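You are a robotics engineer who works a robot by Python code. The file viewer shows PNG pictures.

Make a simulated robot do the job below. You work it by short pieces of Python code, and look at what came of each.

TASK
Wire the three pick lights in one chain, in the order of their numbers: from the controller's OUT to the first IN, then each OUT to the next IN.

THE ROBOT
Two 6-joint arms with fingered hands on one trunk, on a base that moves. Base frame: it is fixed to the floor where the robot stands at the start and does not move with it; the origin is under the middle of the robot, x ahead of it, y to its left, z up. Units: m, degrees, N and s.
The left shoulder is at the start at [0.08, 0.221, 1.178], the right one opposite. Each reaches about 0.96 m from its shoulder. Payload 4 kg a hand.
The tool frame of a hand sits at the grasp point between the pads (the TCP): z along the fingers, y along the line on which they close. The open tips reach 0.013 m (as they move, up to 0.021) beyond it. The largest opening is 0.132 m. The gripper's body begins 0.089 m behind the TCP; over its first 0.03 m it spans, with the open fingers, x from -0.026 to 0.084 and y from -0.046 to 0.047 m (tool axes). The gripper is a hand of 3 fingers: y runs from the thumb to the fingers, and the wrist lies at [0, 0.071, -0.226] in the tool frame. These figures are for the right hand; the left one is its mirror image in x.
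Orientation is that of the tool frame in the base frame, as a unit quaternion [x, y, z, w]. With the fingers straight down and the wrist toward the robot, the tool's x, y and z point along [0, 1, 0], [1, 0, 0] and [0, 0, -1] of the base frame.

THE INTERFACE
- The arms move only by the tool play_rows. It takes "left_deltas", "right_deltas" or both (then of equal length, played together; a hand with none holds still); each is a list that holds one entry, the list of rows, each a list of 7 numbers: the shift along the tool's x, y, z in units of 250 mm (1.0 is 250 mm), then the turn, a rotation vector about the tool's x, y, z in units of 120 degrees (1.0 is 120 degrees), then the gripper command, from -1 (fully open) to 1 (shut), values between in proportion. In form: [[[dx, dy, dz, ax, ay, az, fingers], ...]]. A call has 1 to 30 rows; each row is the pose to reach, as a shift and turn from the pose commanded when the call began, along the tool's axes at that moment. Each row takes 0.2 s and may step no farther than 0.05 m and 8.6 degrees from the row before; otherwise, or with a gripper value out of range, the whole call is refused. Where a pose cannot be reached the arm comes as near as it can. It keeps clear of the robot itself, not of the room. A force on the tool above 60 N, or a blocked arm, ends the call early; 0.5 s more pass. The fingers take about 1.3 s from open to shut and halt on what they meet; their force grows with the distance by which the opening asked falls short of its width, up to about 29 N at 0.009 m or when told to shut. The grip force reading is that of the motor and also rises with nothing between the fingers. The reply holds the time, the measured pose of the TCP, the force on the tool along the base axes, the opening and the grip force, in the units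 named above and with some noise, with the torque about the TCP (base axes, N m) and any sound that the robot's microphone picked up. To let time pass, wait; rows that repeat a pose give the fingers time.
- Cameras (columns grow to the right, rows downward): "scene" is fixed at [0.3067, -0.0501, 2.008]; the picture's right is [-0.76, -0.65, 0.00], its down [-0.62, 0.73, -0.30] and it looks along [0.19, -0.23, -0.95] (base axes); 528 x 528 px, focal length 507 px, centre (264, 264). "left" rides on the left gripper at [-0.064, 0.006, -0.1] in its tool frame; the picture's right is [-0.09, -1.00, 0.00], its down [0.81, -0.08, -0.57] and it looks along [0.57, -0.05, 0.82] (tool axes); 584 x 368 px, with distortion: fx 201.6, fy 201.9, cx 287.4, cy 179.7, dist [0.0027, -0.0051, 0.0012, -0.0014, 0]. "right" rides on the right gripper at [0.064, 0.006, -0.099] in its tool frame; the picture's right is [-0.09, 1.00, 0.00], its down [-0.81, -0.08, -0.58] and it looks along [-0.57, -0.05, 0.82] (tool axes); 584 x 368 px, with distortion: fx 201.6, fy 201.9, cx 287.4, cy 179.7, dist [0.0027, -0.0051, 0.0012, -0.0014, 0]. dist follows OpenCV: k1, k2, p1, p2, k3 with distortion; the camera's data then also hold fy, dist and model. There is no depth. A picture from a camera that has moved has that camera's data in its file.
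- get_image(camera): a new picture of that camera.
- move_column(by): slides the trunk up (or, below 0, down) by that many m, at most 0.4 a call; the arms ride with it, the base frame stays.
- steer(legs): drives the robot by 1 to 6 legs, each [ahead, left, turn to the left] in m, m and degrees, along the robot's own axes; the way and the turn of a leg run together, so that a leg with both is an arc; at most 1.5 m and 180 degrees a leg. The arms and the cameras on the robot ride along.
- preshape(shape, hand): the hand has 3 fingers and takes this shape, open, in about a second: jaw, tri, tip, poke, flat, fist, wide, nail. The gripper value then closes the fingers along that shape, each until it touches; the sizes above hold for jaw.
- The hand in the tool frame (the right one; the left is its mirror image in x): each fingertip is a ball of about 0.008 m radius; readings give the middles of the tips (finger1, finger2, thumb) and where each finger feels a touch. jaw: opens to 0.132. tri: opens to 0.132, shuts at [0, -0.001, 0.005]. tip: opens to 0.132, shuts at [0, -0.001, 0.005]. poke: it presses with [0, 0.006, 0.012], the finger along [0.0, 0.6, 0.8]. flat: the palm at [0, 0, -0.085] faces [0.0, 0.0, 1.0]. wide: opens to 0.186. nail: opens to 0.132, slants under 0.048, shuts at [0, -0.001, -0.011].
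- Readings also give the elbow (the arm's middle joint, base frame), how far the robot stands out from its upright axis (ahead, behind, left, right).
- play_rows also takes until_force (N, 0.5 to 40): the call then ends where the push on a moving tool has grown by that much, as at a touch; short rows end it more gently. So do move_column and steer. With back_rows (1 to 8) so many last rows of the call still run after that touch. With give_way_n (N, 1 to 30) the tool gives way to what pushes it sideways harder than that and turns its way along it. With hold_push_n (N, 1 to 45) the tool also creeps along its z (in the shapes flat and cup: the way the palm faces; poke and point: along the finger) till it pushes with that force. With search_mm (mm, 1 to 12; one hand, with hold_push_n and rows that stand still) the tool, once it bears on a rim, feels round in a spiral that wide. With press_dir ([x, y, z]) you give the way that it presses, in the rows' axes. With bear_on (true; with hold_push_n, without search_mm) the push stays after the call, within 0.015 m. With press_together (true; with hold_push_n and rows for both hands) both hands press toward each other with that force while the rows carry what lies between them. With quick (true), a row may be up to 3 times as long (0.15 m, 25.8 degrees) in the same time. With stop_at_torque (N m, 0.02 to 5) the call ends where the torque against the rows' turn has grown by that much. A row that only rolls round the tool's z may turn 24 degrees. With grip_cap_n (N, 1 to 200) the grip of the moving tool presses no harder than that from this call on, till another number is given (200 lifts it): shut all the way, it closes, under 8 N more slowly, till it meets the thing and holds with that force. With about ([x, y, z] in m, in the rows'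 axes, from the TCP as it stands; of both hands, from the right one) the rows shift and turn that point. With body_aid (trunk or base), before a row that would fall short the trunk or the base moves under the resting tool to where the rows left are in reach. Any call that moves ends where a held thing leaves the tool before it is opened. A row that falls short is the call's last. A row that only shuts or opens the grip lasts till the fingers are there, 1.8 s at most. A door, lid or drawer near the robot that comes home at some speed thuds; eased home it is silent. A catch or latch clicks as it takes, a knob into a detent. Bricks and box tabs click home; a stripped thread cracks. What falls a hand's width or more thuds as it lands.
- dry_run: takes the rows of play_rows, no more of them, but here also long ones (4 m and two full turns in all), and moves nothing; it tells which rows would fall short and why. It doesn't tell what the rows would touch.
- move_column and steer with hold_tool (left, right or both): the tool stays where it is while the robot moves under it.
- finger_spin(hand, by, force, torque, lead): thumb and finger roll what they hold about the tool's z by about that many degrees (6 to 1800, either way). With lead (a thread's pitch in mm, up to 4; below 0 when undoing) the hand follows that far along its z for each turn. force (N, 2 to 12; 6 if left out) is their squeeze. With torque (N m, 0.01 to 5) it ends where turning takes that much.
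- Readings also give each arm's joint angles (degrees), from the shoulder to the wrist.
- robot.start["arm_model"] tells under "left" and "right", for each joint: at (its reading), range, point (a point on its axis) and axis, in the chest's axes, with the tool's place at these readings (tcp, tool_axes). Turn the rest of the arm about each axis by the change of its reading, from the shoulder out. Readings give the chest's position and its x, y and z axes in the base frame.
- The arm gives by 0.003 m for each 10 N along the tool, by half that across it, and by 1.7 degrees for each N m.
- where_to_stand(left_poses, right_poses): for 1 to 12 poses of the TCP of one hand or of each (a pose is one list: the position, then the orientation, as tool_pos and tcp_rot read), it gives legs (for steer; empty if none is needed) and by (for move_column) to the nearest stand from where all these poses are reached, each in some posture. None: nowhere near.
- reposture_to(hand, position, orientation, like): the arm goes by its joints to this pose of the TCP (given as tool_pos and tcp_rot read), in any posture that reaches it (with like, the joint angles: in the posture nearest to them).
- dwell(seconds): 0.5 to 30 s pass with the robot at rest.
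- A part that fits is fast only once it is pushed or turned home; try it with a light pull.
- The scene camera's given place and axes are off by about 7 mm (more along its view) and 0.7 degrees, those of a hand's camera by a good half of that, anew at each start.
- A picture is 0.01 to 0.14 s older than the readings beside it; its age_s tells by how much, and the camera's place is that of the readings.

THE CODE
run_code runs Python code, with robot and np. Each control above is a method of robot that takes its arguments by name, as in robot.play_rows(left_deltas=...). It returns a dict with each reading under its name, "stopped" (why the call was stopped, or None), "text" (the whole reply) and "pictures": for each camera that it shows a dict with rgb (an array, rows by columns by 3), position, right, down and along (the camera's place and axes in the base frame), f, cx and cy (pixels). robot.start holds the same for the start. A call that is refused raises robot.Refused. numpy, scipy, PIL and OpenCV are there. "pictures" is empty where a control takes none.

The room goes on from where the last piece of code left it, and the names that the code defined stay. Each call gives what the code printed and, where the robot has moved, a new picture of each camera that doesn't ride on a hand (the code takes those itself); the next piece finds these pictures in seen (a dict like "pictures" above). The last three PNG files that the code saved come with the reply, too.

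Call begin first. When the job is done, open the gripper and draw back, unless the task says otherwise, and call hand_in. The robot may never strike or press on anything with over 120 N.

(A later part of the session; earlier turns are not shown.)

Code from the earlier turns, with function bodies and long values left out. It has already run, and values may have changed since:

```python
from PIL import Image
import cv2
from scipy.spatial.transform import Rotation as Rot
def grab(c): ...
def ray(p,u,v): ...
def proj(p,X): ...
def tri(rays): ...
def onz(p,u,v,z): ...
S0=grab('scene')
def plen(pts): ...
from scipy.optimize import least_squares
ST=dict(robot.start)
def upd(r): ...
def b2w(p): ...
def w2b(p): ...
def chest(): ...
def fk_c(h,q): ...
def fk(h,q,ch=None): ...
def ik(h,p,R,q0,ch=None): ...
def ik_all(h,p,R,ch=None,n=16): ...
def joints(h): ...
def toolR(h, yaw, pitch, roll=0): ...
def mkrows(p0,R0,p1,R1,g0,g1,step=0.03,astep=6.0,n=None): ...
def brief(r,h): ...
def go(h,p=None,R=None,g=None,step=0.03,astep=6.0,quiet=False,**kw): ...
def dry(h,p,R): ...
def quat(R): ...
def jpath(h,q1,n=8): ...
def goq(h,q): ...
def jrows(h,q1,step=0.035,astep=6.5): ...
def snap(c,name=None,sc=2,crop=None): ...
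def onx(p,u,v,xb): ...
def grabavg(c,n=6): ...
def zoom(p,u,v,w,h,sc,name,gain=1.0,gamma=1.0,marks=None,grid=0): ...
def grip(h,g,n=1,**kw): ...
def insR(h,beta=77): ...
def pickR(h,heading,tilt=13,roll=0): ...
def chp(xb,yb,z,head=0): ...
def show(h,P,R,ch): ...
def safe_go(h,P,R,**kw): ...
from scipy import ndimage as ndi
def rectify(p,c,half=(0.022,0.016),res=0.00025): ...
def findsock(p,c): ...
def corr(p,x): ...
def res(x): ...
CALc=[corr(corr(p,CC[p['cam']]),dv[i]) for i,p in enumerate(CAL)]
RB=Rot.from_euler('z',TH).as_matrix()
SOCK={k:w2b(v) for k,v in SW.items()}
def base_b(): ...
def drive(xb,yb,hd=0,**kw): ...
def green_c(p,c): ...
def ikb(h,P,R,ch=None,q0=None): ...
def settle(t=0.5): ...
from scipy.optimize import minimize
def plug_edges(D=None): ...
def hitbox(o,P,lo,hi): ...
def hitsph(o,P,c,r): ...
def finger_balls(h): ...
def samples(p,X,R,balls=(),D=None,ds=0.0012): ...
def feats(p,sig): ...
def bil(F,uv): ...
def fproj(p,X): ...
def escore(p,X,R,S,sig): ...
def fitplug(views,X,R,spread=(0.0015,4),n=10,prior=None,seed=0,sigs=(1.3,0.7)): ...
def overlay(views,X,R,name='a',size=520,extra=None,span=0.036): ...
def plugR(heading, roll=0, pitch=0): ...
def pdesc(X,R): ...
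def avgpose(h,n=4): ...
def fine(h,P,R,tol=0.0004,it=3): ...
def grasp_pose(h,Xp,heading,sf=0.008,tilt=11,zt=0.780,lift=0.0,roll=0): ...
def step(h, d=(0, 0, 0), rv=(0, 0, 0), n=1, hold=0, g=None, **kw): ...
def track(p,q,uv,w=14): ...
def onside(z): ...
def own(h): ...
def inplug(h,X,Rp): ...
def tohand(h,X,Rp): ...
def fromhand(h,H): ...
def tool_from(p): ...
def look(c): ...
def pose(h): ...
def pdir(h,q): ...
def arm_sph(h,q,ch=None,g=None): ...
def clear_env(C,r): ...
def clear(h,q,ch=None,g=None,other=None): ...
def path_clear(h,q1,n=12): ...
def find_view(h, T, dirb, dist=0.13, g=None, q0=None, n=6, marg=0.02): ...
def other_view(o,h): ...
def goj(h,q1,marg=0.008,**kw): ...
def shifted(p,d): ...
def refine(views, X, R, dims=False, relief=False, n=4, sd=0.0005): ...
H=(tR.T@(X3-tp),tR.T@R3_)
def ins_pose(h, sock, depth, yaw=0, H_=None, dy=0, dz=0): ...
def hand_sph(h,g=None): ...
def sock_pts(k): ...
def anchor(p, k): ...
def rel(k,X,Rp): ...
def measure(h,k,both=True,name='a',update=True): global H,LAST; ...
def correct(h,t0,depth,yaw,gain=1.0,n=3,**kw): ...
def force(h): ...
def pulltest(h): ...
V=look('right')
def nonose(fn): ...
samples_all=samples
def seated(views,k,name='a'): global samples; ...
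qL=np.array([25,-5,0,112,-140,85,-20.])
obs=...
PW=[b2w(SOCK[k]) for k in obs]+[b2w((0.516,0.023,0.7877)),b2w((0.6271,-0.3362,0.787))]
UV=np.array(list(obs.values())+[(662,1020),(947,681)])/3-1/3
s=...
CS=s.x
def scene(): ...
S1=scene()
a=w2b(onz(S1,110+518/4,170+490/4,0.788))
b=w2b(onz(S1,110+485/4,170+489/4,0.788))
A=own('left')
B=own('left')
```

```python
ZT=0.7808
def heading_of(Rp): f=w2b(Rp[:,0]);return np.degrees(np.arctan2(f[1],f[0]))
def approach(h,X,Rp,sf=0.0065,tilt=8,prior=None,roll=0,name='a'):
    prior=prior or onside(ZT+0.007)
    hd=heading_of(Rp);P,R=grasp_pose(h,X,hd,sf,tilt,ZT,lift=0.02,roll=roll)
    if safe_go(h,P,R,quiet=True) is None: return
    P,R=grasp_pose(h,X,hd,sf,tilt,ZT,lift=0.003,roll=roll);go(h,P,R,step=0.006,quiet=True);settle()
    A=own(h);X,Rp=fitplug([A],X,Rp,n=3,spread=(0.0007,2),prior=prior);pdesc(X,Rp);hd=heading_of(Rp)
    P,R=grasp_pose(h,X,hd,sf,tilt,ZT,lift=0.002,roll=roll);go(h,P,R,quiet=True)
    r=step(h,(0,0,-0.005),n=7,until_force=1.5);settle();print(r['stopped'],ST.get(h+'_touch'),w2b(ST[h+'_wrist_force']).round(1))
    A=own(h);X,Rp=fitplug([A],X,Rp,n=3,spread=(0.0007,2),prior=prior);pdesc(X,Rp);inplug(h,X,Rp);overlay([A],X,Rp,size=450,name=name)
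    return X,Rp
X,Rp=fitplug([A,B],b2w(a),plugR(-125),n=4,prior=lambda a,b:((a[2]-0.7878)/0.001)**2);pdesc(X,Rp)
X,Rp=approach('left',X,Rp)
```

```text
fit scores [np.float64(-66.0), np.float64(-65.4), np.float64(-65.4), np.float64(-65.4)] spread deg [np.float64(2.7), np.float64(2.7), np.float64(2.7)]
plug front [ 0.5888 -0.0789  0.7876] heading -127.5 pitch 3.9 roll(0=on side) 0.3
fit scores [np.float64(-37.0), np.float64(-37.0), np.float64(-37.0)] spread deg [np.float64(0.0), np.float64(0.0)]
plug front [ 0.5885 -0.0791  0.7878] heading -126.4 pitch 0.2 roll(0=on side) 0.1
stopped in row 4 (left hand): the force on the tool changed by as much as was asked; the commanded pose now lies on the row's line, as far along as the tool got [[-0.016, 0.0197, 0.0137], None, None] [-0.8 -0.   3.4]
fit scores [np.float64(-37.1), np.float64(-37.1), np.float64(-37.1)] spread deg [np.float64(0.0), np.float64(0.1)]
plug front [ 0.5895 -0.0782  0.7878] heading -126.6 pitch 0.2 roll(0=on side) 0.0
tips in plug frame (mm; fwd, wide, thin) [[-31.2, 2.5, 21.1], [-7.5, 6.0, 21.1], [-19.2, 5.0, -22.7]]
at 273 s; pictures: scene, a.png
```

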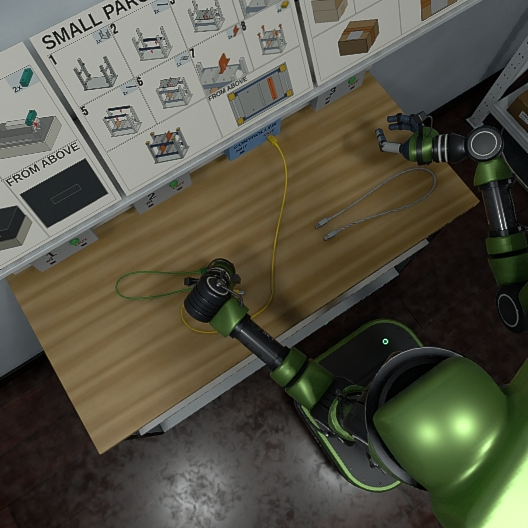

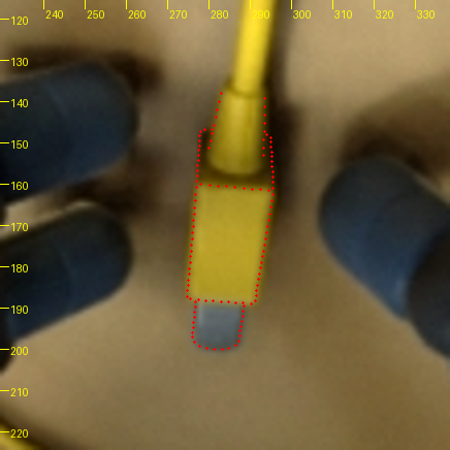

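```python
def close_on(h,X,Rp,cap=16,name='a'):
    global H
    r=grip(h,1.0,grip_cap_n=6);A=own(h)
    r=grip(h,1.0,n=3,grip_cap_n=cap);settle();B=own(h)
    X2,Rp2=fitplug([B],X,Rp,n=5,spread=(0.0007,3),prior=lambda a,b:((a[2]-X[2])/0.0007)**2);pdesc(X2,Rp2);inplug(h,X2,Rp2)
    H=(B['tR'].T@(X2-B['tp']),B['tR'].T@Rp2)
    r=step(h,(0,0,0.05),n=8);settle();C=own(h);print(ST.get(h+'_touch'),ST[h+'_gripper_width'],ST[h+'_finger_force'])
    ims=[]
    for p in(A,B,C):
        overlay([p],p['tp']+p['tR']@H[0],p['tR']@H[1],size=450,name=name,span=0.028);ims.append(np.array(Image.open(name+'.png')))
    Image.fromarray(np.hstack(ims)).save(name+'.png')
step('left',w2b(Rp@np.array([0.0005,-0.0004,0.0004])),w2b(Rp@np.array([0,0,-3.0])),n=3,about=[-0.012,0,0.013]);settle();inplug('left',X,Rp);print(force('left'))
close_on('left',X,Rp)
```

```text
tips in plug frame (mm; fwd, wide, thin) [[-27.9, 1.4, 21.3], [-4.1, 3.6, 21.3], [-15.8, 3.1, -22.5]]
[-1.  -0.5  3.1]
left g 1.0 w 0.0065 gf 5.8 tips [[-0.012, 0.0117, 0.0052], [0.0118, 0.0118, 0.0054], [-0.0003, -0.0126, 0.0042]] F [ 0.6 -0.1  3.6] None ['left_touch: [[-0.0142, 0.0082, 0.0107], [0.0113, 0.0057, 0.0049], [0.0007, -0.005, 0.004]]']
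left g 1.0 w 0.0081 gf 16.0 tips [[-0.012, 0.0107, 0.0038], [0.0117, 0.0127, 0.005], [0.0, -0.0113, 0.0027]] F [1.1 0.6 2.3] None ['left_touch: [[-0.0116, 0.007, 0.0074], [0.0107, 0.0058, 0.0053], [0.0009, -0.0044, 0.0038]]']
fit scores [np.float64(-33.7), np.float64(-33.7), np.float64(-33.7), np.float64(-33.7), np.float64(-30.3)] spread deg [np.float64(0.2), np.float64(0.1), np.float64(0.6)]
plug front [ 0.5879 -0.0786  0.7879] heading -122.3 pitch -0.5 roll(0=on side) 3.2
tips in plug frame (mm; fwd, wide, thin) [[-30.3, 2.3, 7.9], [-6.8, 3.6, 11.4], [-17.0, 3.3, -13.3]]
[[-0.011, 0.0065, 0.0054], [0.0114, 0.0056, 0.0043], [0.0002, -0.0052, 0.0034]] 0.0081 15.5
at 281 s; pictures: scene, a.png
```

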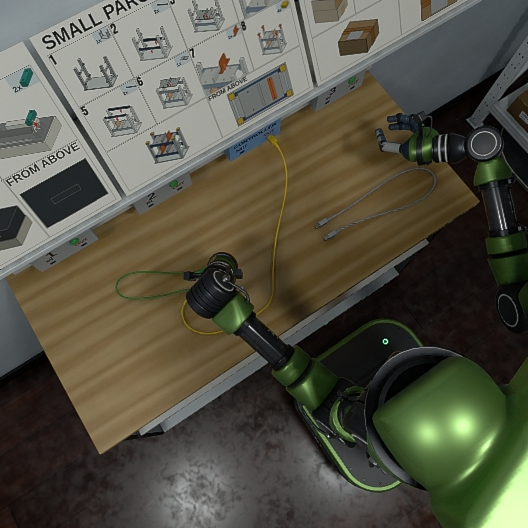

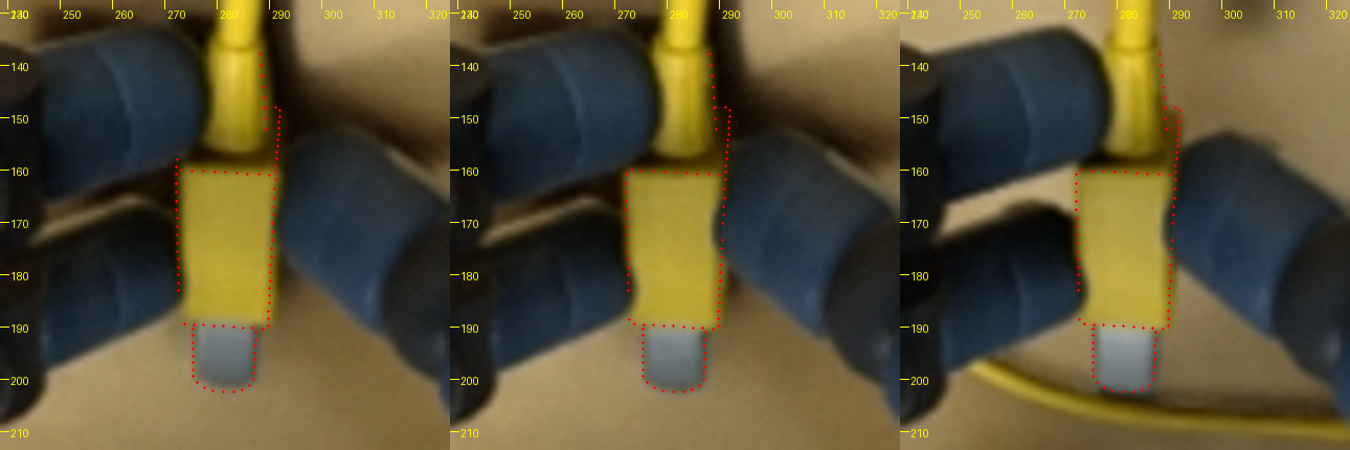

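```python
step('left',(0.02,0.01,0.04),n=4)
print(joints('left'),base_b())
drive(0.129,-0.22)
q=joints('left');q1=np.array([10,5,0,105,-140,95,15.]);print(pdir('left',q1))
_,Rq,_=fk('left',q1)
q2,e=ik('left',b2w((0.66,0.06,0.90)),Rq,q1);print(q2,e,pdir('left',q2))
```

```text
[  16.5    1.7    0.   112.4 -146.3   90.5  -43.8] (array([ 0.1294, -0.3263]), 0.6499999999999986)
base (array([ 0.1317, -0.2134]), 0.25) None stands out [0.587, 0.29, 0.391, 0.393] chest z 1.38
(array([ 0.586, -0.082,  0.918]), array([ 0.2 , -0.8 ,  0.56]))
[  24.0767   22.0436    0.       78.6183 -137.9672   96.9228   -1.4378] 2.6381979635191442e-14 (array([0.66, 0.06, 0.9 ]), array([ 0.2 , -0.8 ,  0.56]))
at 284 s; pictures: scene
```

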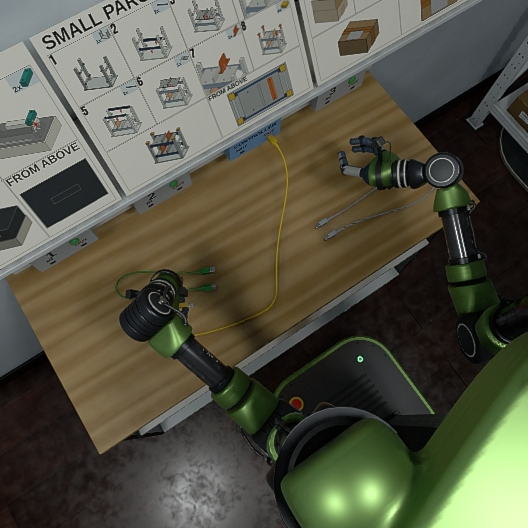

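```python
r=goj('left',q2,step=0.02,astep=4)
drive(0.13,-0.08,hold_tool='left')
q3,e=ikb('left',(0.68,0.11,0.90),pickR('left',-45,5,-75));print(q3,e)
r=goj('left',q3,step=0.02,astep=4)
settle();A=own('left');overlay([A],*fromhand('left',H),size=400,span=0.028)
```

```text
left t 288.1 pos_b [0.6611 0.0592 0.9006] F_b [ 0.9 -0.  -0.6] w 0.0078 gf 15.6 q [24.1, 21.4, 0.0, 80.2, -137.9, 97.4, -1.1] stopped: None
  > left joints allow a turn about the tool's z of: [70.0, -40.0]
base (array([ 0.1303, -0.0863]), 0.34999999999999787) None stands out [0.628, 0.29, 0.355, 0.395] chest z 1.3798
[  11.8173   43.7641    0.       33.9099 -157.7708  105.0943   37.7194] 7.858848385021598e-09
left t 295.2 pos_b [0.679  0.1126 0.8999] F_b [ 0.4  0.1 -0.6] w 0.0064 gf 15.8 q [11.8, 42.0, 0.0, 37.9, -157.5, 107.0, 38.4] stopped: None
  > left joints allow a turn about the tool's z of: [80.0, -10.0]
at 296 s; pictures: scene, a.png
```

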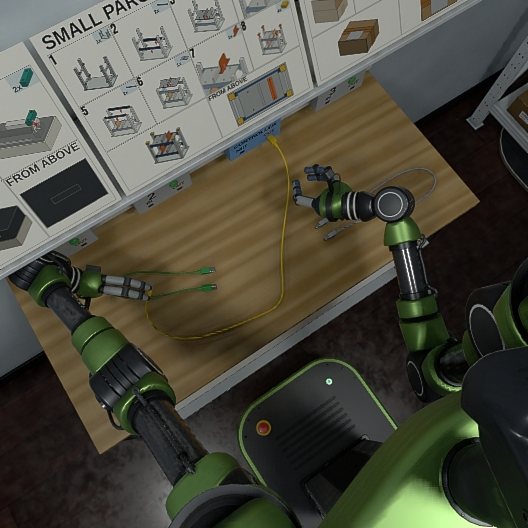

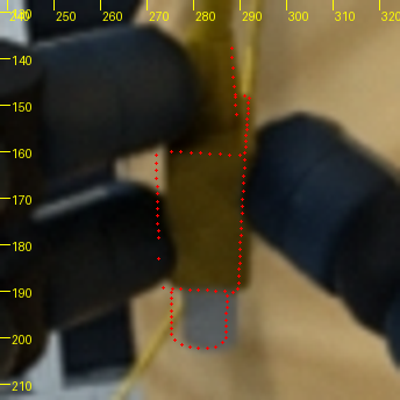

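```python
q4,e=ikb('left',(0.70,0.14,0.90),pickR('left',-12,5,-88));print(q4,e)
r=goj('left',q4,step=0.02,astep=4)
r=upd(robot.move_column(by=-0.10,hold_tool='both'))
drive(0.125,0.17,hold_tool='left')
print(joints('left'))
P,R=ins_pose('left','1in',-0.07,yaw=0);print(w2b(P),w2b(R[:,2]));q,e=ik('left',P,R,joints('left'));print(q,e)
P2,R2_=ins_pose('left','1in',0.013,yaw=0);print(ik('left',P2,R2_,q))
safe_go('left',P,R,step=0.012,astep=3,until_force=8)
settle();A=own('left');overlay([A],*fromhand('left',H),size=400,span=0.028)
```

```text
[  23.1303   33.9588    0.       43.4685 -138.9126  102.847    59.4541] 5.861695343260696e-09
left t 297.8 pos_b [0.7003 0.1386 0.9002] F_b [ 0.3  0.6 -0.9] w 0.0066 gf 16.1 q [22.9, 32.5, 0.0, 46.5, -138.5, 103.7, 60.4] stopped: None
  > left joints allow a turn about the tool's z of: [120.0, -30.0]
base (array([0.1203, 0.1672]), 0.25) None stands out [0.651, 0.29, 0.298, 0.394] chest z 1.3048
[  -4.2   22.6    0.    75.1 -131.4   97.2   93.1]
[0.76   0.2577 0.8922] [ 0.0951 -0.9934  0.064 ]
[   9.8865   26.0258    0.       64.0951 -126.2475   91.7263   84.5173] 3.453149567096822e-08
(array([   8.5153,   49.2802,    0.    ,   22.7166, -125.0173,   80.0054,   70.567 ]), np.float64(2.1390962928709048e-11))
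left t 311.0 pos_b [0.7602 0.2566 0.8915] F_b [-0.   0.1 -0.4] w 0.0071 gf 16.1 q [9.7, 25.4, 0.0, 65.8, -126.4, 92.1, 85.2] stopped: None
  > left joints allow a turn about the tool's z of: [160.0, -50.0]
at 311 s; pictures: scene, a.png
```

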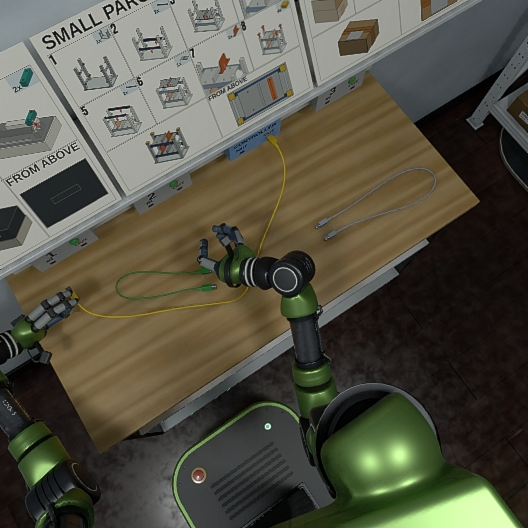

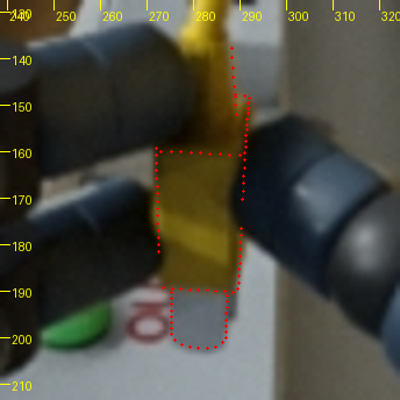

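```python
grip('left',1.0,n=3,grip_cap_n=200)
r=upd(robot.move_column(by=-0.06,hold_tool='both'))
P,R=ins_pose('left','1in',-0.03,yaw=0)
safe_go('left',P,R,step=0.012,astep=3,until_force=8);settle()
T=w2b(fromhand('left',H)[0])
qv2=find_view('right',T,(-0.05,-1,0.25),0.16)
qv1=find_view('right',SOCK['1in']+[-0.02,0,0],(-0.35,-0.5,0.8),0.125,q0=qv2)
for q in(qv2,qv1): p,R,_=fk('right',q);print(w2b(p).round(3),w2b(R[:,2]).round(2))
```

```text
left g 1.0 w 0.008 gf 28.9 tips [[-0.0124, 0.0106, 0.0039], [0.0121, 0.0126, 0.0043], [0.0004, -0.0093, 0.0018]] F [ 0.3 -0.4 -0.1] None ['left_touch: [[-0.011, 0.0061, 0.0062], [0.0107, 0.0066, 0.0048], [0.0005, -0.0044, 0.0048]]']
left t 316.6 pos_b [0.8001 0.2568 0.8919] F_b [-0.2  0.3 -0.4] w 0.0081 gf 29.2 q [9.0, 32.4, 0.0, 64.1, -126.2, 94.8, 90.0] stopped: None
  > left joints allow a turn about the tool's z of: [170.0, -40.0]
view [ -4.  19.   0.  86.  73. -74.  79.] cost 0.01 cam rel [-0.008 -0.155  0.039] clear [0.024 0.042] path [0.024 0.042]
view [-18.  24.   0.  98.  22. -90.  79.] cost 0.07 cam rel [-0.049 -0.067  0.105] clear [0.024 0.03 ] path [0.024 0.03 ]
[0.801 0.163 0.833] [ 0.49  0.53 -0.69]
[0.812 0.153 0.885] [ 0.68 -0.08 -0.73]
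at 317 s; pictures: scene
```

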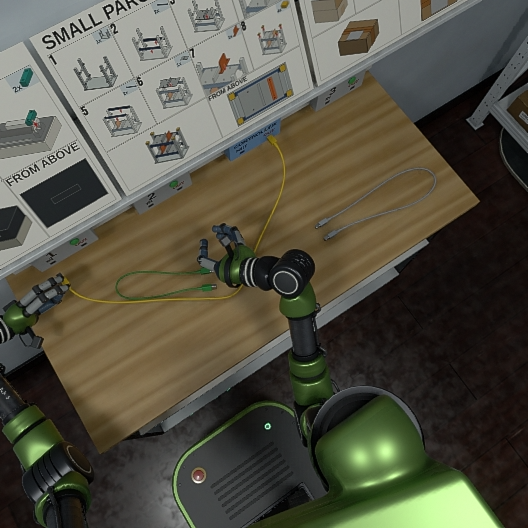

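```python
goj('right',qv1);settle()
A=anchor(own('left'),'1in');V=anchor(other_view('right','left'),'1in')
tp,tR=tool_from(A);X,Rp=fitplug([A,V],tp+tR@H[0],tR@H[1],n=6,spread=(0.001,4));H=(tR.T@(X-tp),tR.T@Rp);rel('1in',X,Rp)
t0=measure('left','1in');inplug('left',*LAST[1:])
```

```text
right t 319.5 pos_b [0.8089 0.154  0.8864] F_b [ 0.2  0.8 -0.4] w 0.0196 gf 0.1 q [-18.5, 24.0, 0.0, 99.9, 22.1, -90.4, 79.4] stopped: None
  > right joints allow a turn about the tool's z of: [80.0, -40.0]
  anchor left 1in [-0.6 -0.7  1.2]
  anchor right 1in [-0.5  0.  -0.3]
fit scores [np.float64(-70.2), np.float64(-70.2), np.float64(-70.2), np.float64(-69.4), np.float64(-56.4)] spread deg [np.float64(0.1), np.float64(0.0), np.float64(0.1)]
  tip-socket mm (depth,left,up) [-29.46   3.53  -1.5 ] yaw 9.4 pitch -1.9 roll 12.0
  anchor left 1in [-0.6 -0.7  1.3]
by own camera:
  tip-socket mm (depth,left,up) [-29.43   3.44  -1.42] yaw 9.4 pitch -1.9 roll 12.0
  anchor right 1in [-0.5  0.1 -0.3]
refine -65.4 view shifts px [-0.1  0. ] 
by both:
  tip-socket mm (depth,left,up) [-29.36   3.46  -1.2 ] yaw 9.5 pitch -1.1 roll 11.4
tips in plug frame (mm; fwd, wide, thin) [[-30.0, 6.4, 3.7], [-5.8, 5.2, 9.0], [-15.6, 2.5, -13.8]]
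at 321 s; pictures: scene, a.png
```

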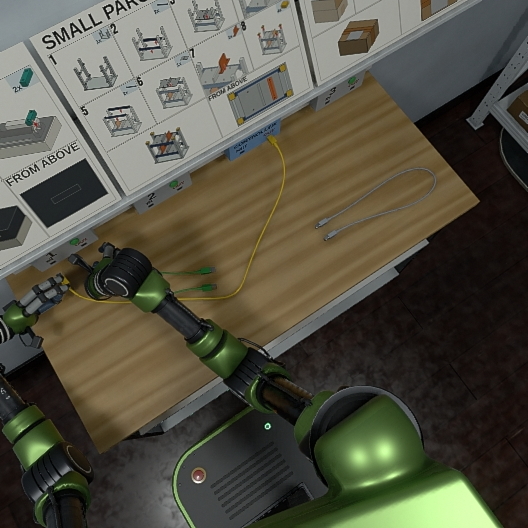

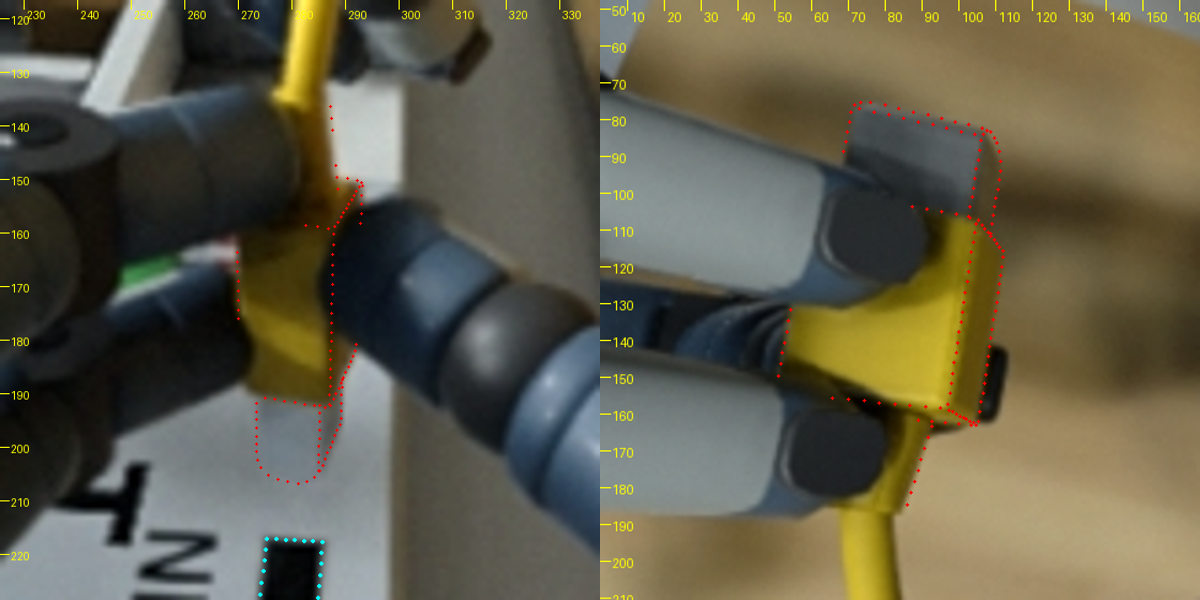

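```python
grip('left',1.0,n=3,grip_cap_n=14)
correct('left',t0,-0.012,6.0,n=6)
t0=measure('left','1in');inplug('left',*LAST[1:])
```

```text
left g 1.0 w 0.0075 gf 14.3 tips [[-0.0116, 0.0116, 0.0049], [0.0125, 0.0128, 0.0055], [-0.0004, -0.0106, 0.0028]] F [ 0.4  0.3 -0.3] None ['left_touch: [[-0.01, 0.0075, 0.0068], [0.0108, 0.0078, 0.0041], [0.001, -0.004, 0.0036]]']
  anchor left 1in [-0.6 -0.3  1.2]
by own camera:
  tip-socket mm (depth,left,up) [-12.96  -0.16   1.31] yaw 6.1 pitch -1.5 roll -0.0
  anchor right 1in [-0.4  0.1 -0.3]
refine -68.6 view shifts px [-0.  -0.1] 
by both:
  tip-socket mm (depth,left,up) [-12.55  -0.99   1.21] yaw 6.5 pitch -2.1 roll -0.6
tips in plug frame (mm; fwd, wide, thin) [[-29.8, 6.6, 6.0], [-6.0, 4.9, 9.7], [-16.7, 2.4, -14.8]]
at 325 s; pictures: scene, a.png
```

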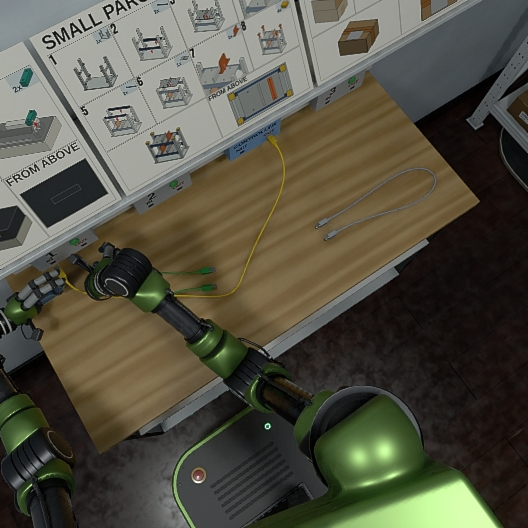

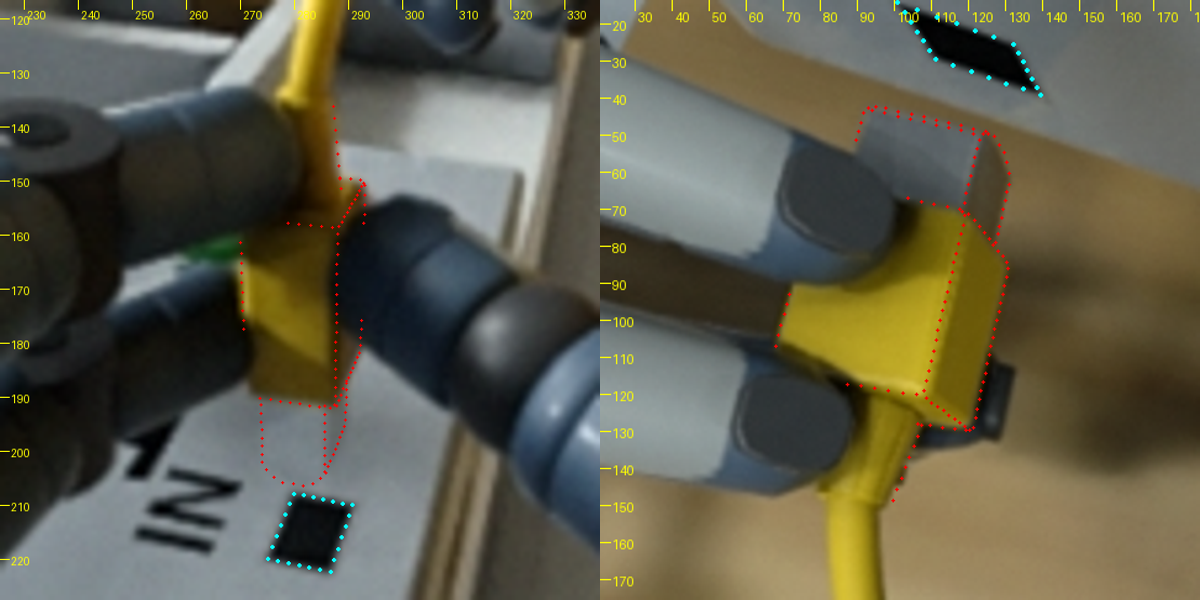

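```python
ANC={'left':b2w((-0.0006,-0.0004,0.0012)),'right':b2w((-0.0004,0.0001,-0.0003))}
def anchor(p,k):
    ks=[k]+[j for j in SOCK if j!=k and abs(SOCK[j][1]-SOCK[k][1])<0.1];tag='(kept)'
    for j in ks[:1]:
        f=findsock(p,SOCK[j])
        if f is not None and np.linalg.norm(f[1]-SOCK[j])<0.004 and f[2]>98:
            o,d=ray(p,*f[0]);e=b2w(SOCK[j])-o;e-=d*(e@d);ANC[p['cam']]=e;tag=j;break
    q=dict(p);q['position']=p['position']+ANC[p['cam']];print('  anchor',p['cam'],tag,(w2b(ANC[p['cam']])*1000).round(1));return q
correct('left',t0,-0.003,6.0,n=4)
t0=measure('left','1in')
```

```text
anchor left (kept) [-0.6 -0.4  1.2]
by own camera:
  tip-socket mm (depth,left,up) [-2.22  2.15  1.68] yaw 6.0 pitch -0.1 roll -0.6
  anchor right (kept) [-0.4  0.1 -0.3]
refine -53.8 view shifts px [0.1 0.3] 
by both:
  tip-socket mm (depth,left,up) [-2.44  2.48  1.15] yaw 10.5 pitch 0.0 roll 0.2
at 326 s; pictures: scene, a.png
```

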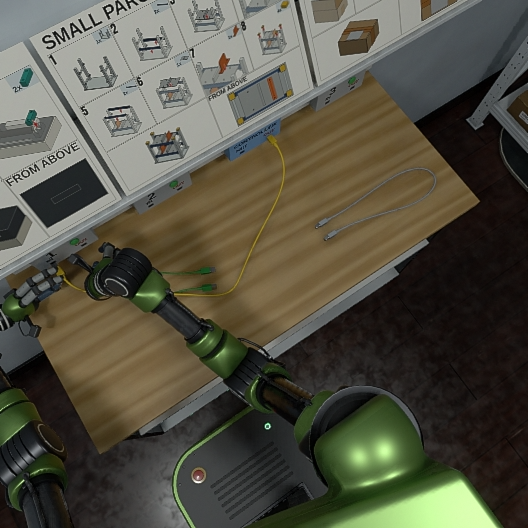

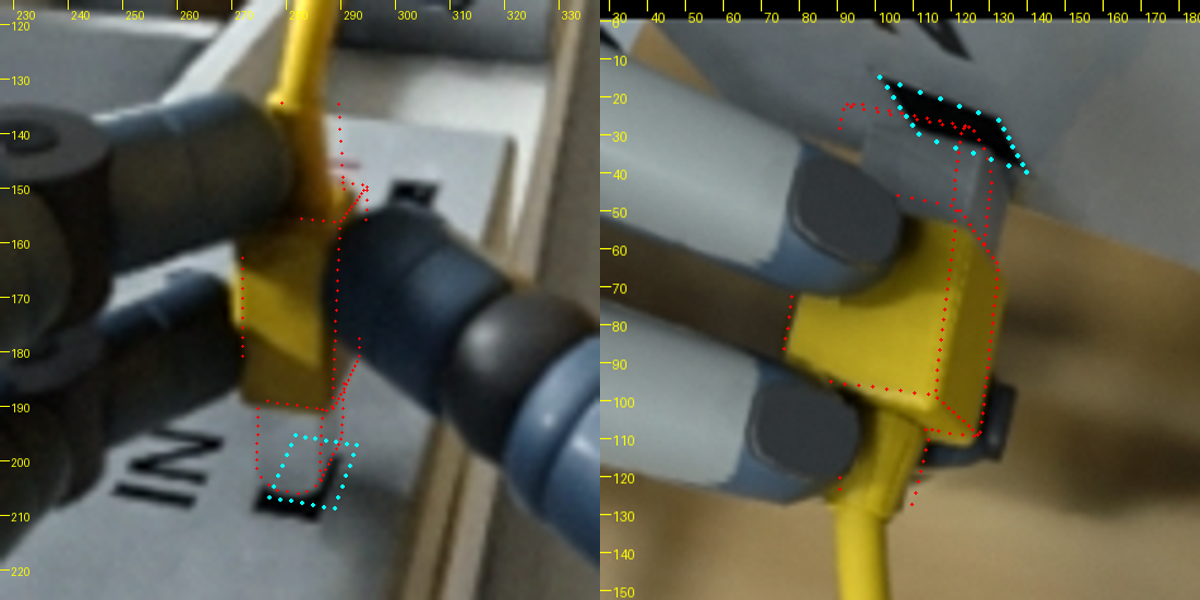

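```python
def make_template(p,c):
    res_=0.0002;im,ys,zs=rectify(p,c+[0,-0.04,0.007],half=(0.062,0.0175),res=res_);g=ndi.gaussian_filter(im[...,2],1.0)
    hi=ndi.median_filter(g[::4,::4],size=(21,61));hi=cv2.resize(hi,g.shape[::-1]);n=g/hi
    cs_,_=cv2.findContours((n<0.58).astype(np.uint8),cv2.RETR_LIST,cv2.CHAIN_APPROX_NONE);gy,gx=np.gradient(ndi.gaussian_filter(n,1.5));P=[];N=[]
    for cc in cs_:
        if len(cc)<30: continue
        for (j,i) in cc[::4,0]:
            if min(i,j)<3 or i>g.shape[0]-4 or j>g.shape[1]-4: continue
            v=np.array([0,-gx[i,j],-gy[i,j]]);v/=np.linalg.norm(v)+1e-9;P.append(np.array([0,ys[j]-0.04,zs[i]+0.007])+v*res_/2);N.append(v)
    return np.array(P),np.array(N)
pref=CALc[9];TPL=make_template(pref,SOCK['2in']);print(len(TPL[0]))
def lumgrad(p,sig):
    key='L%.2f'%sig
    if key not in p:
        a=np.log(np.array(p['rgb'],np.float32)[...,1:].sum(2)+25)
        p[key]=np.stack([ndi.gaussian_filter(a,sig,order=(0,1)),ndi.gaussian_filter(a,sig,order=(1,0))],2)
    return p[key]
def tpl_pts(k): return (SOCK[k[0]+'in']+TPL[0])@RB.T,TPL[1]@RB.T
def anchor(p,k):
    P,N=tpl_pts(k);m=(P-p['position'])@p['along']>0.03
    for c,r_ in p.get('balls',()): m&=~hitsph(p['position'],P,c,r_)
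    P,N=P[m],N[m];Tn=np.cross(N,RB[:,0])
    for s_ in(1.2,0.7): lumgrad(p,s_)
    uv=fproj(p,P);t=fproj(p,P+Tn*1e-3)-uv;n=np.stack([t[:,1],-t[:,0]],1);n*=np.sign((n*(fproj(p,P+N*1e-3)-uv)).sum(1))[:,None];l=np.linalg.norm(n,axis=1);n/=l[:,None];w=np.minimum(l,1.5)
    def f(x,sig):
        g=(bil(lumgrad(p,sig),fproj(p,P-x*0.001))*n).sum(1)*sig;return -(w*np.tanh(g*3)).sum()*0.5+0.5*(x**2).sum()
    best=None
    for d in [np.zeros(3)]+[a*1.5*np.array(p['right'])+b*1.5*np.array(p['down']) for a,b in((1,0),(-1,0),(0,1),(0,-1))]:
        o=minimize(f,d,args=(1.2,),method='BFGS',options=dict(eps=0.01));o=minimize(f,o.x,args=(0.7,),method='BFGS',options=dict(eps=0.01))
        if best is None or o.fun<best.fun: best=o
    q=dict(p);q['position']=p['position']+best.x*0.001;print('  anchor',p['cam'],w2b(best.x).round(1),'score %.0f'%-best.fun);return q
def measure(h,k,name='a',update=True,wide=False):
    global H,LAST
    o='left' if h=='right' else 'right';settle()
    A=anchor(own(h),k);V=anchor(other_view(o,h),k);tp,tR=tool_from(A);X,Rp=tp+tR@H[0],tR@H[1];print('by own camera:',end='');rel(k,X,Rp)
    X,Rp=fitplug([A,V],X,Rp,n=7 if wide else 3,spread=(0.001,4) if wide else (0.0005,2))
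    X,Rp,vs,_=refine([A,V],X,Rp,n=2,sd=0.00015);print('by both:',end='');t0=rel(k,X,Rp)
    if update: H=(tR.T@(X-tp),tR.T@Rp)
    LAST=(vs,X,Rp);overlay(vs,X,Rp,name=name,size=560,span=0.036,extra=np.r_[sock_pts(k),tpl_pts(k)[0][::3]]);return t0
H=(H[0],H[1]@Rot.from_euler('z',-4.0*np.sign(LAST[2][2,2]),degrees=True).as_matrix())
t0=measure('left','1in',wide=True)
```

```text
350
  anchor left [-1.9 -2.  -0.6] score 51
  anchor right [-1.3 -0.8  0.6] score 140
by own camera:  tip-socket mm (depth,left,up) [-3.74 -0.09 -0.64] yaw 6.5 pitch 0.0 roll 0.2
fit scores [np.float64(-75.7), np.float64(-75.6), np.float64(-75.5), np.float64(-75.5), np.float64(-75.5)] spread deg [np.float64(0.1), np.float64(0.0), np.float64(0.0)]
refine -69.0 view shifts px [-0.  0.] 
by both:  tip-socket mm (depth,left,up) [-3.6   0.08 -0.  ] yaw 6.0 pitch 0.4 roll -1.1
at 327 s; pictures: scene, a.png
```

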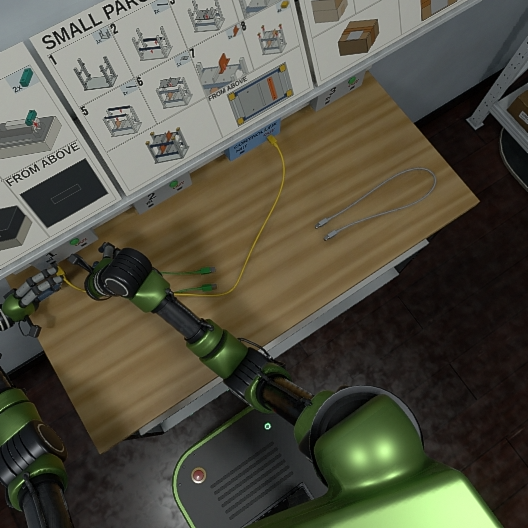

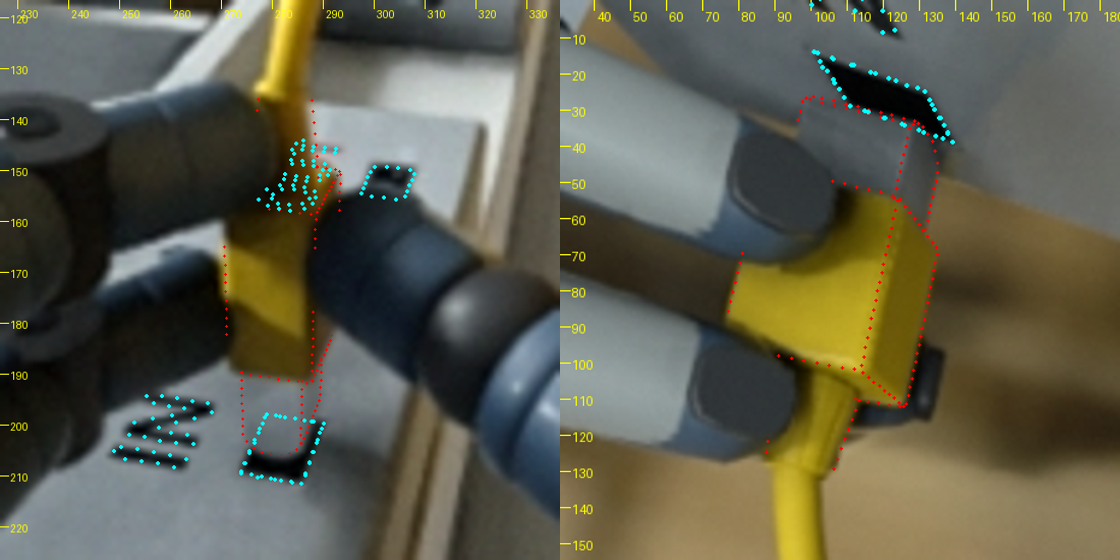

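```python
def push(h,d,f,n=None,side=(0,0)):
    p0=pose(h)[0];r=step(h,(d,side[0],side[1]),n=n or max(2,int(round(abs(d)/0.001))),until_force=f);brief(r,h)
    print('  moved',(w2b(pose(h)[0]-p0)*1000).round(1),'touch',ST.get(h+'_touch'));return r
push('left',0.008,3)
t0=measure('left','1in');print(force('left'))
```

```text
left t 329.3 pos_b [0.8358 0.2573 0.8896] F_b [-0.6  0.2  0.8] w 0.0072 gf 14.2 q [8.9, 47.3, 0.0, 29.3, -115.1, 87.8, 69.6] stopped: stopped in row 8 (left hand): the force on the tool changed by as much as was asked; the commanded pose now lies on the row's line, as far along as the tool got
  > left joints allow a turn about the tool's z of: [110.0, 0.0] | stopped in row 8 (left hand): the force on the tool changed by as much as was asked; the commanded pose now lies on the row's line, as far along as the tool got
  moved [ 7.7 -0.4 -1.2] touch [[-0.0102, 0.0072, 0.0057], [0.0099, 0.0075, 0.0039], [0.0011, -0.0035, 0.0042]]
  anchor left [-0.6  0.2 -0.5] score 9
  anchor right [-1.4 -0.7  0.6] score 122
by own camera:  tip-socket mm (depth,left,up) [ 5.51  2.31 -0.88] yaw 6.0 pitch 0.3 roll -1.1
fit scores [np.float64(-62.4), np.float64(-62.0), np.float64(-62.0)] spread deg [np.float64(0.2), np.float64(0.2)]
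refine -56.4 view shifts px [0.  0.1] 
by both:  tip-socket mm (depth,left,up) [ 3.02  0.71 -1.11] yaw 6.9 pitch -1.2 roll 0.0
[-1.7 -0.6  0.2]
at 330 s; pictures: scene, a.png
```

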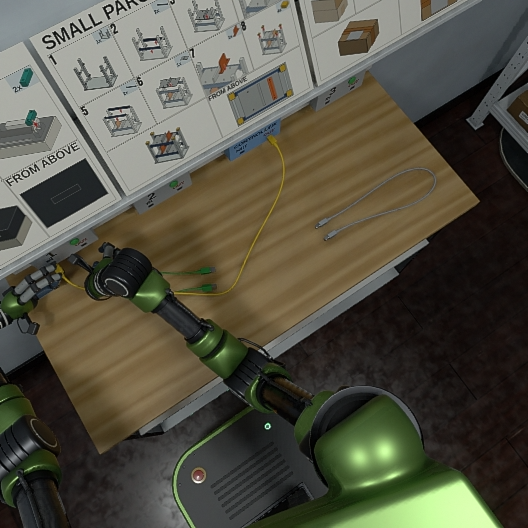

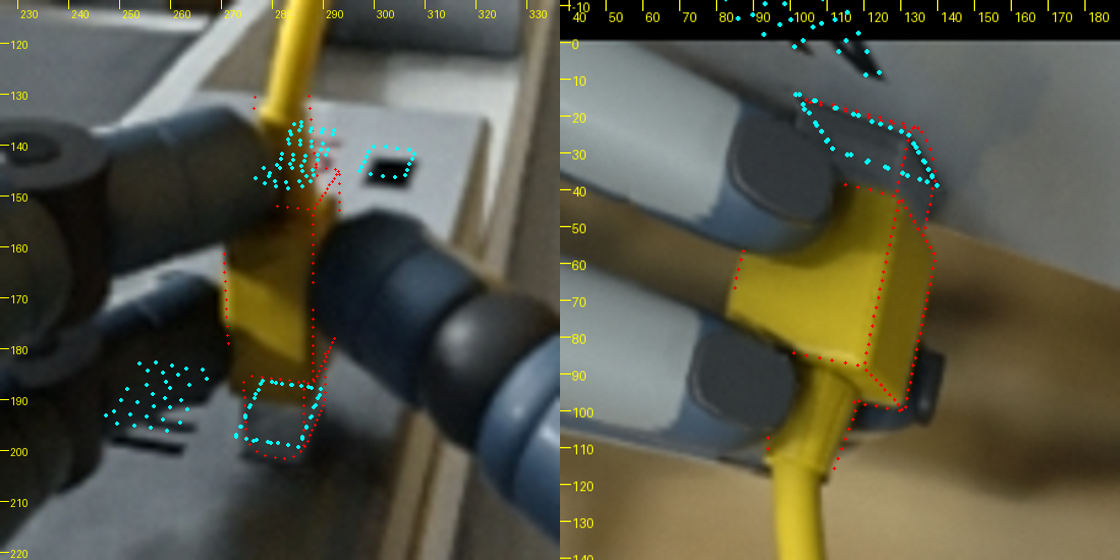

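```python
ANC={'left':b2w((-1.9,-2,-0.6)),'right':b2w((-1.3,-0.8,0.6))}
def anchor(p,k):
    P,N=tpl_pts(k);m=(P-p['position'])@p['along']>0.03
    for c,r_ in p.get('balls',()): m&=~hitsph(p['position'],P,c,r_)
    P,N=P[m],N[m];Tn=np.cross(N,RB[:,0])
    uv=fproj(p,P);t=fproj(p,P+Tn*1e-3)-uv;n=np.stack([t[:,1],-t[:,0]],1);n*=np.sign((n*(fproj(p,P+N*1e-3)-uv)).sum(1))[:,None];l=np.linalg.norm(n,axis=1);n/=l[:,None];w=np.minimum(l,1.5)
    def f(x,sig):
        g=(bil(lumgrad(p,sig),fproj(p,P-x*0.001))*n).sum(1)*sig;return -(w*np.tanh(g*3)).sum()*0.5+0.3*(x**2).sum()
    c=[a*np.array(p['right'])+b*np.array(p['down']) for a in np.arange(-4,4.1,0.5) for b in np.arange(-4,4.1,0.5)];c.sort(key=lambda x:f(x,0.7))
    best=min((minimize(f,d,args=(0.7,),method='BFGS',options=dict(eps=0.01)) for d in c[:3]+[ANC[p['cam']]]),key=lambda o:o.fun)
    if -best.fun>18: ANC[p['cam']]=best.x
    q=dict(p);q['position']=p['position']+ANC[p['cam']]*0.001;print('  anchor',p['cam'],w2b(ANC[p['cam']]).round(1),'score %.0f'%-best.fun);return q
grip('left',1.0,n=2,grip_cap_n=10)
r=step('left',(0.0005,0.002,0.0007),(0,0,6),n=8,until_force=8);brief(r,'left');print(ST.get('left_touch'))
t0=measure('left','1in',wide=True);print(force('left'));inplug('left',*LAST[1:])
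```

```text
left g 1.0 w 0.007 gf 10.0 tips [[-0.0116, 0.0116, 0.0049], [0.0125, 0.0128, 0.0055], [-0.0003, -0.0099, 0.0038]] F [-1.9  0.4 -0.1] None ['left_touch: [[-0.0092, 0.0069, 0.0067], [0.0113, 0.0071, 0.0046], [0.0014, -0.0045, 0.0038]]']
left t 333.3 pos_b [0.835  0.2567 0.8905] F_b [-2.9 -2.4  0.6] w 0.0067 gf 9.6 q [9.1, 39.3, 0.0, 44.4, -114.7, 86.0, 78.3] stopped: None
  > left joints allow a turn about the tool's z of: [120.0, -20.0]
[[-0.01, 0.007, 0.0078], [0.0112, 0.0068, 0.0038], [0.0002, -0.0042, 0.0046]]
  anchor left [-1.1 -1.5  1.1] score 23
  anchor right [-1.6 -0.7  0.8] score 123
by own camera:  tip-socket mm (depth,left,up) [2.11 0.83 1.13] yaw 12.4 pitch -1.0 roll -0.0
fit scores [np.float64(-65.8), np.float64(-65.8), np.float64(-65.8), np.float64(-65.5), np.float64(-65.4)] spread deg [np.float64(0.3), np.float64(0.2), np.float64(0.3)]
refine -59.3 view shifts px [-0.   0.1] 
by both:  tip-socket mm (depth,left,up) [2.83 0.31 0.65] yaw 7.3 pitch -0.1 roll -1.2
[-3.4 -2.5 -1.3]
tips in plug frame (mm; fwd, wide, thin) [[-27.7, 6.9, 6.7], [-4.1, 6.6, 9.7], [-14.2, 3.1, -13.2]]
at 334 s; pictures: scene, a.png
```

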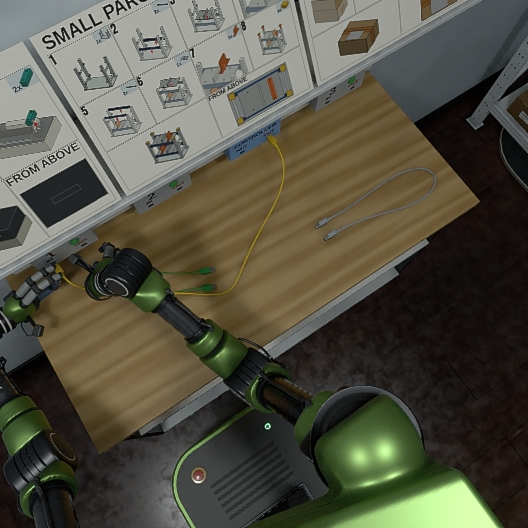

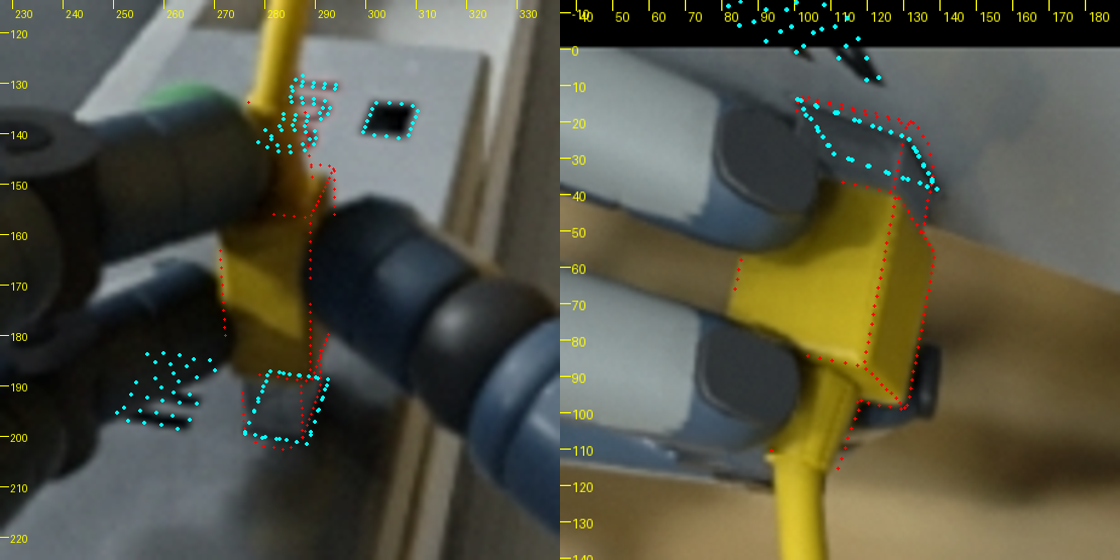

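```python
r=step('left',(0.0,0.003,0.0),n=4,until_force=6);brief(r,'left')
push('left',0.004,5,side=(0.001,0))
t0=measure('left','1in',wide=True);print(force('left'));inplug('left',*LAST[1:])
```

```text
left t 335.4 pos_b [0.8351 0.2598 0.8905] F_b [-2.5 -4.   0.1] w 0.0067 gf 10.7 q [9.3, 39.4, 0.0, 44.2, -114.7, 86.2, 78.1] stopped: None
  > left joints allow a turn about the tool's z of: [120.0, -20.0]
left t 336.7 pos_b [0.8372 0.2614 0.8902] F_b [-4.2 -2.3 -0.1] w 0.0067 gf 9.8 q [9.5, 40.5, 0.0, 42.2, -114.7, 86.0, 77.2] stopped: None
  > left joints allow a turn about the tool's z of: [120.0, -20.0]
  moved [ 2.1  1.7 -0.3] touch [[-0.0113, 0.0052, 0.0074], [0.0112, 0.0069, 0.0053], [0.0019, -0.0039, 0.005]]
  anchor left [-0.9 -0.4  0.3] score 19
  anchor right [-1.5 -0.8  0.8] score 124
by own camera:  tip-socket mm (depth,left,up) [ 5.29  6.2  -0.29] yaw 7.2 pitch -0.2 roll -1.2
fit scores [np.float64(-65.3), np.float64(-65.3), np.float64(-65.3), np.float64(-65.2), np.float64(-65.1)] spread deg [np.float64(0.1), np.float64(0.1), np.float64(0.2)]
refine -60.4 view shifts px [-0.   0.1] 
by both:  tip-socket mm (depth,left,up) [ 6.25 -0.12  0.52] yaw -1.2 pitch 1.7 roll -0.3
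[-4.3 -3.1 -1.1]
tips in plug frame (mm; fwd, wide, thin) [[-29.3, 6.2, 7.9], [-6.2, 8.9, 10.2], [-15.6, 5.0, -14.0]]
at 338 s; pictures: scene, a.png
```

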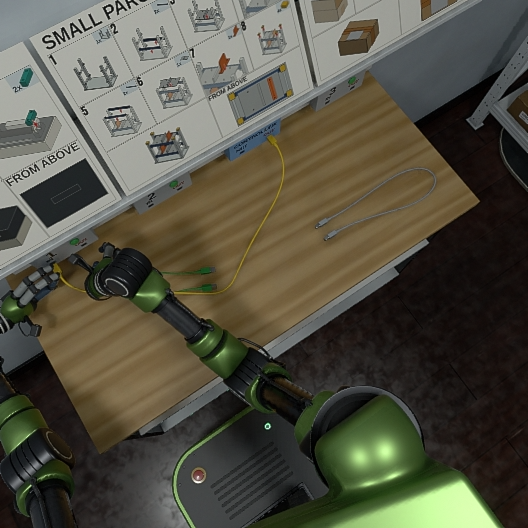

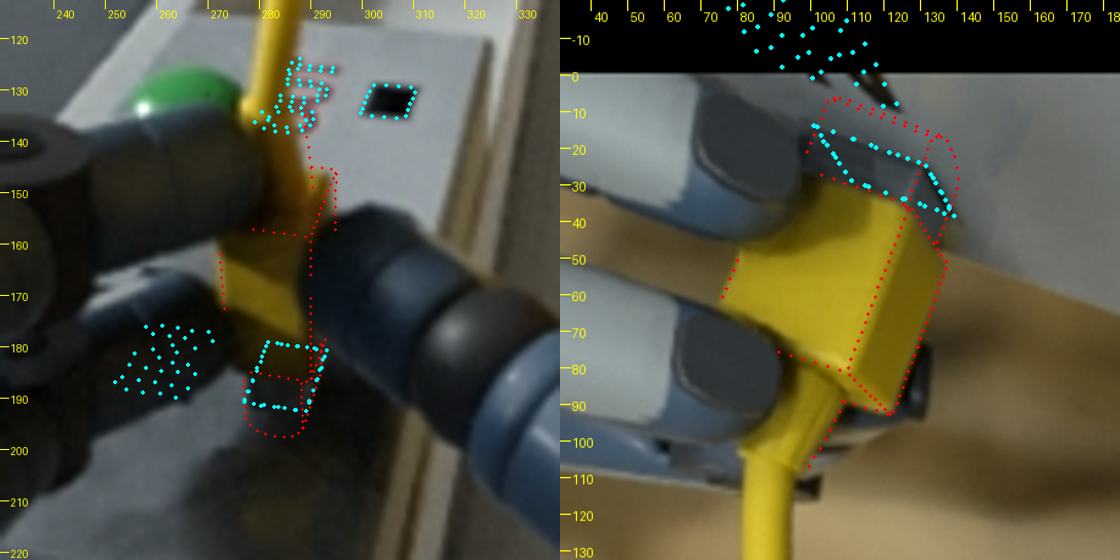

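```python
step('left',(0,-0.001,0))
grip('left',1.0,n=2,grip_cap_n=16)
push('left',0.009,12,side=(-0.001,0))
t0=measure('left','1in');print(force('left'));inplug('left',*LAST[1:])
```

```text
left g 1.0 w 0.0066 gf 15.9 tips [[-0.0119, 0.0102, 0.0044], [0.0117, 0.0119, 0.0061], [-0.0001, -0.0095, 0.003]] F [-4.3 -2.2  0.6] None ['left_touch: [[-0.0101, 0.0055, 0.0072], [0.0111, 0.0068, 0.0048], [0.0011, -0.004, 0.0046]]']
left t 341.1 pos_b [0.8441 0.2594 0.8913] F_b [-10.3   0.6   0.7] w 0.0065 gf 16.3 q [9.3, 43.0, 0.0, 37.3, -114.4, 84.8, 75.0] stopped: None
  > left joints allow a turn about the tool's z of: [110.0, -10.0] | heard: snap
  moved [ 6.8 -1.9  1.5] touch [[-0.0098, 0.0067, 0.006], [0.0109, 0.0074, 0.0051], [0.0008, -0.004, 0.0048]]
  anchor left [-0.7  0.1 -0.7] score 21
  anchor right [-0.8 -0.7  1.3] score 120
by own camera:  tip-socket mm (depth,left,up) [13.31 -1.94  0.64] yaw -1.3 pitch 2.0 roll -0.5
fit scores [np.float64(-55.8), np.float64(-55.7), np.float64(-54.4)] spread deg [np.float64(0.4), np.float64(3.1)]
refine -50.5 view shifts px [-0. -0.] 
by both:  tip-socket mm (depth,left,up) [12.2   1.14 -0.53] yaw 2.4 pitch 0.1 roll -0.4
[-11.5   1.4   1. ]
tips in plug frame (mm; fwd, wide, thin) [[-28.3, 5.4, 7.2], [-5.1, 6.4, 11.7], [-14.3, 3.1, -10.9]]
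at 342 s; pictures: scene, a.png
```

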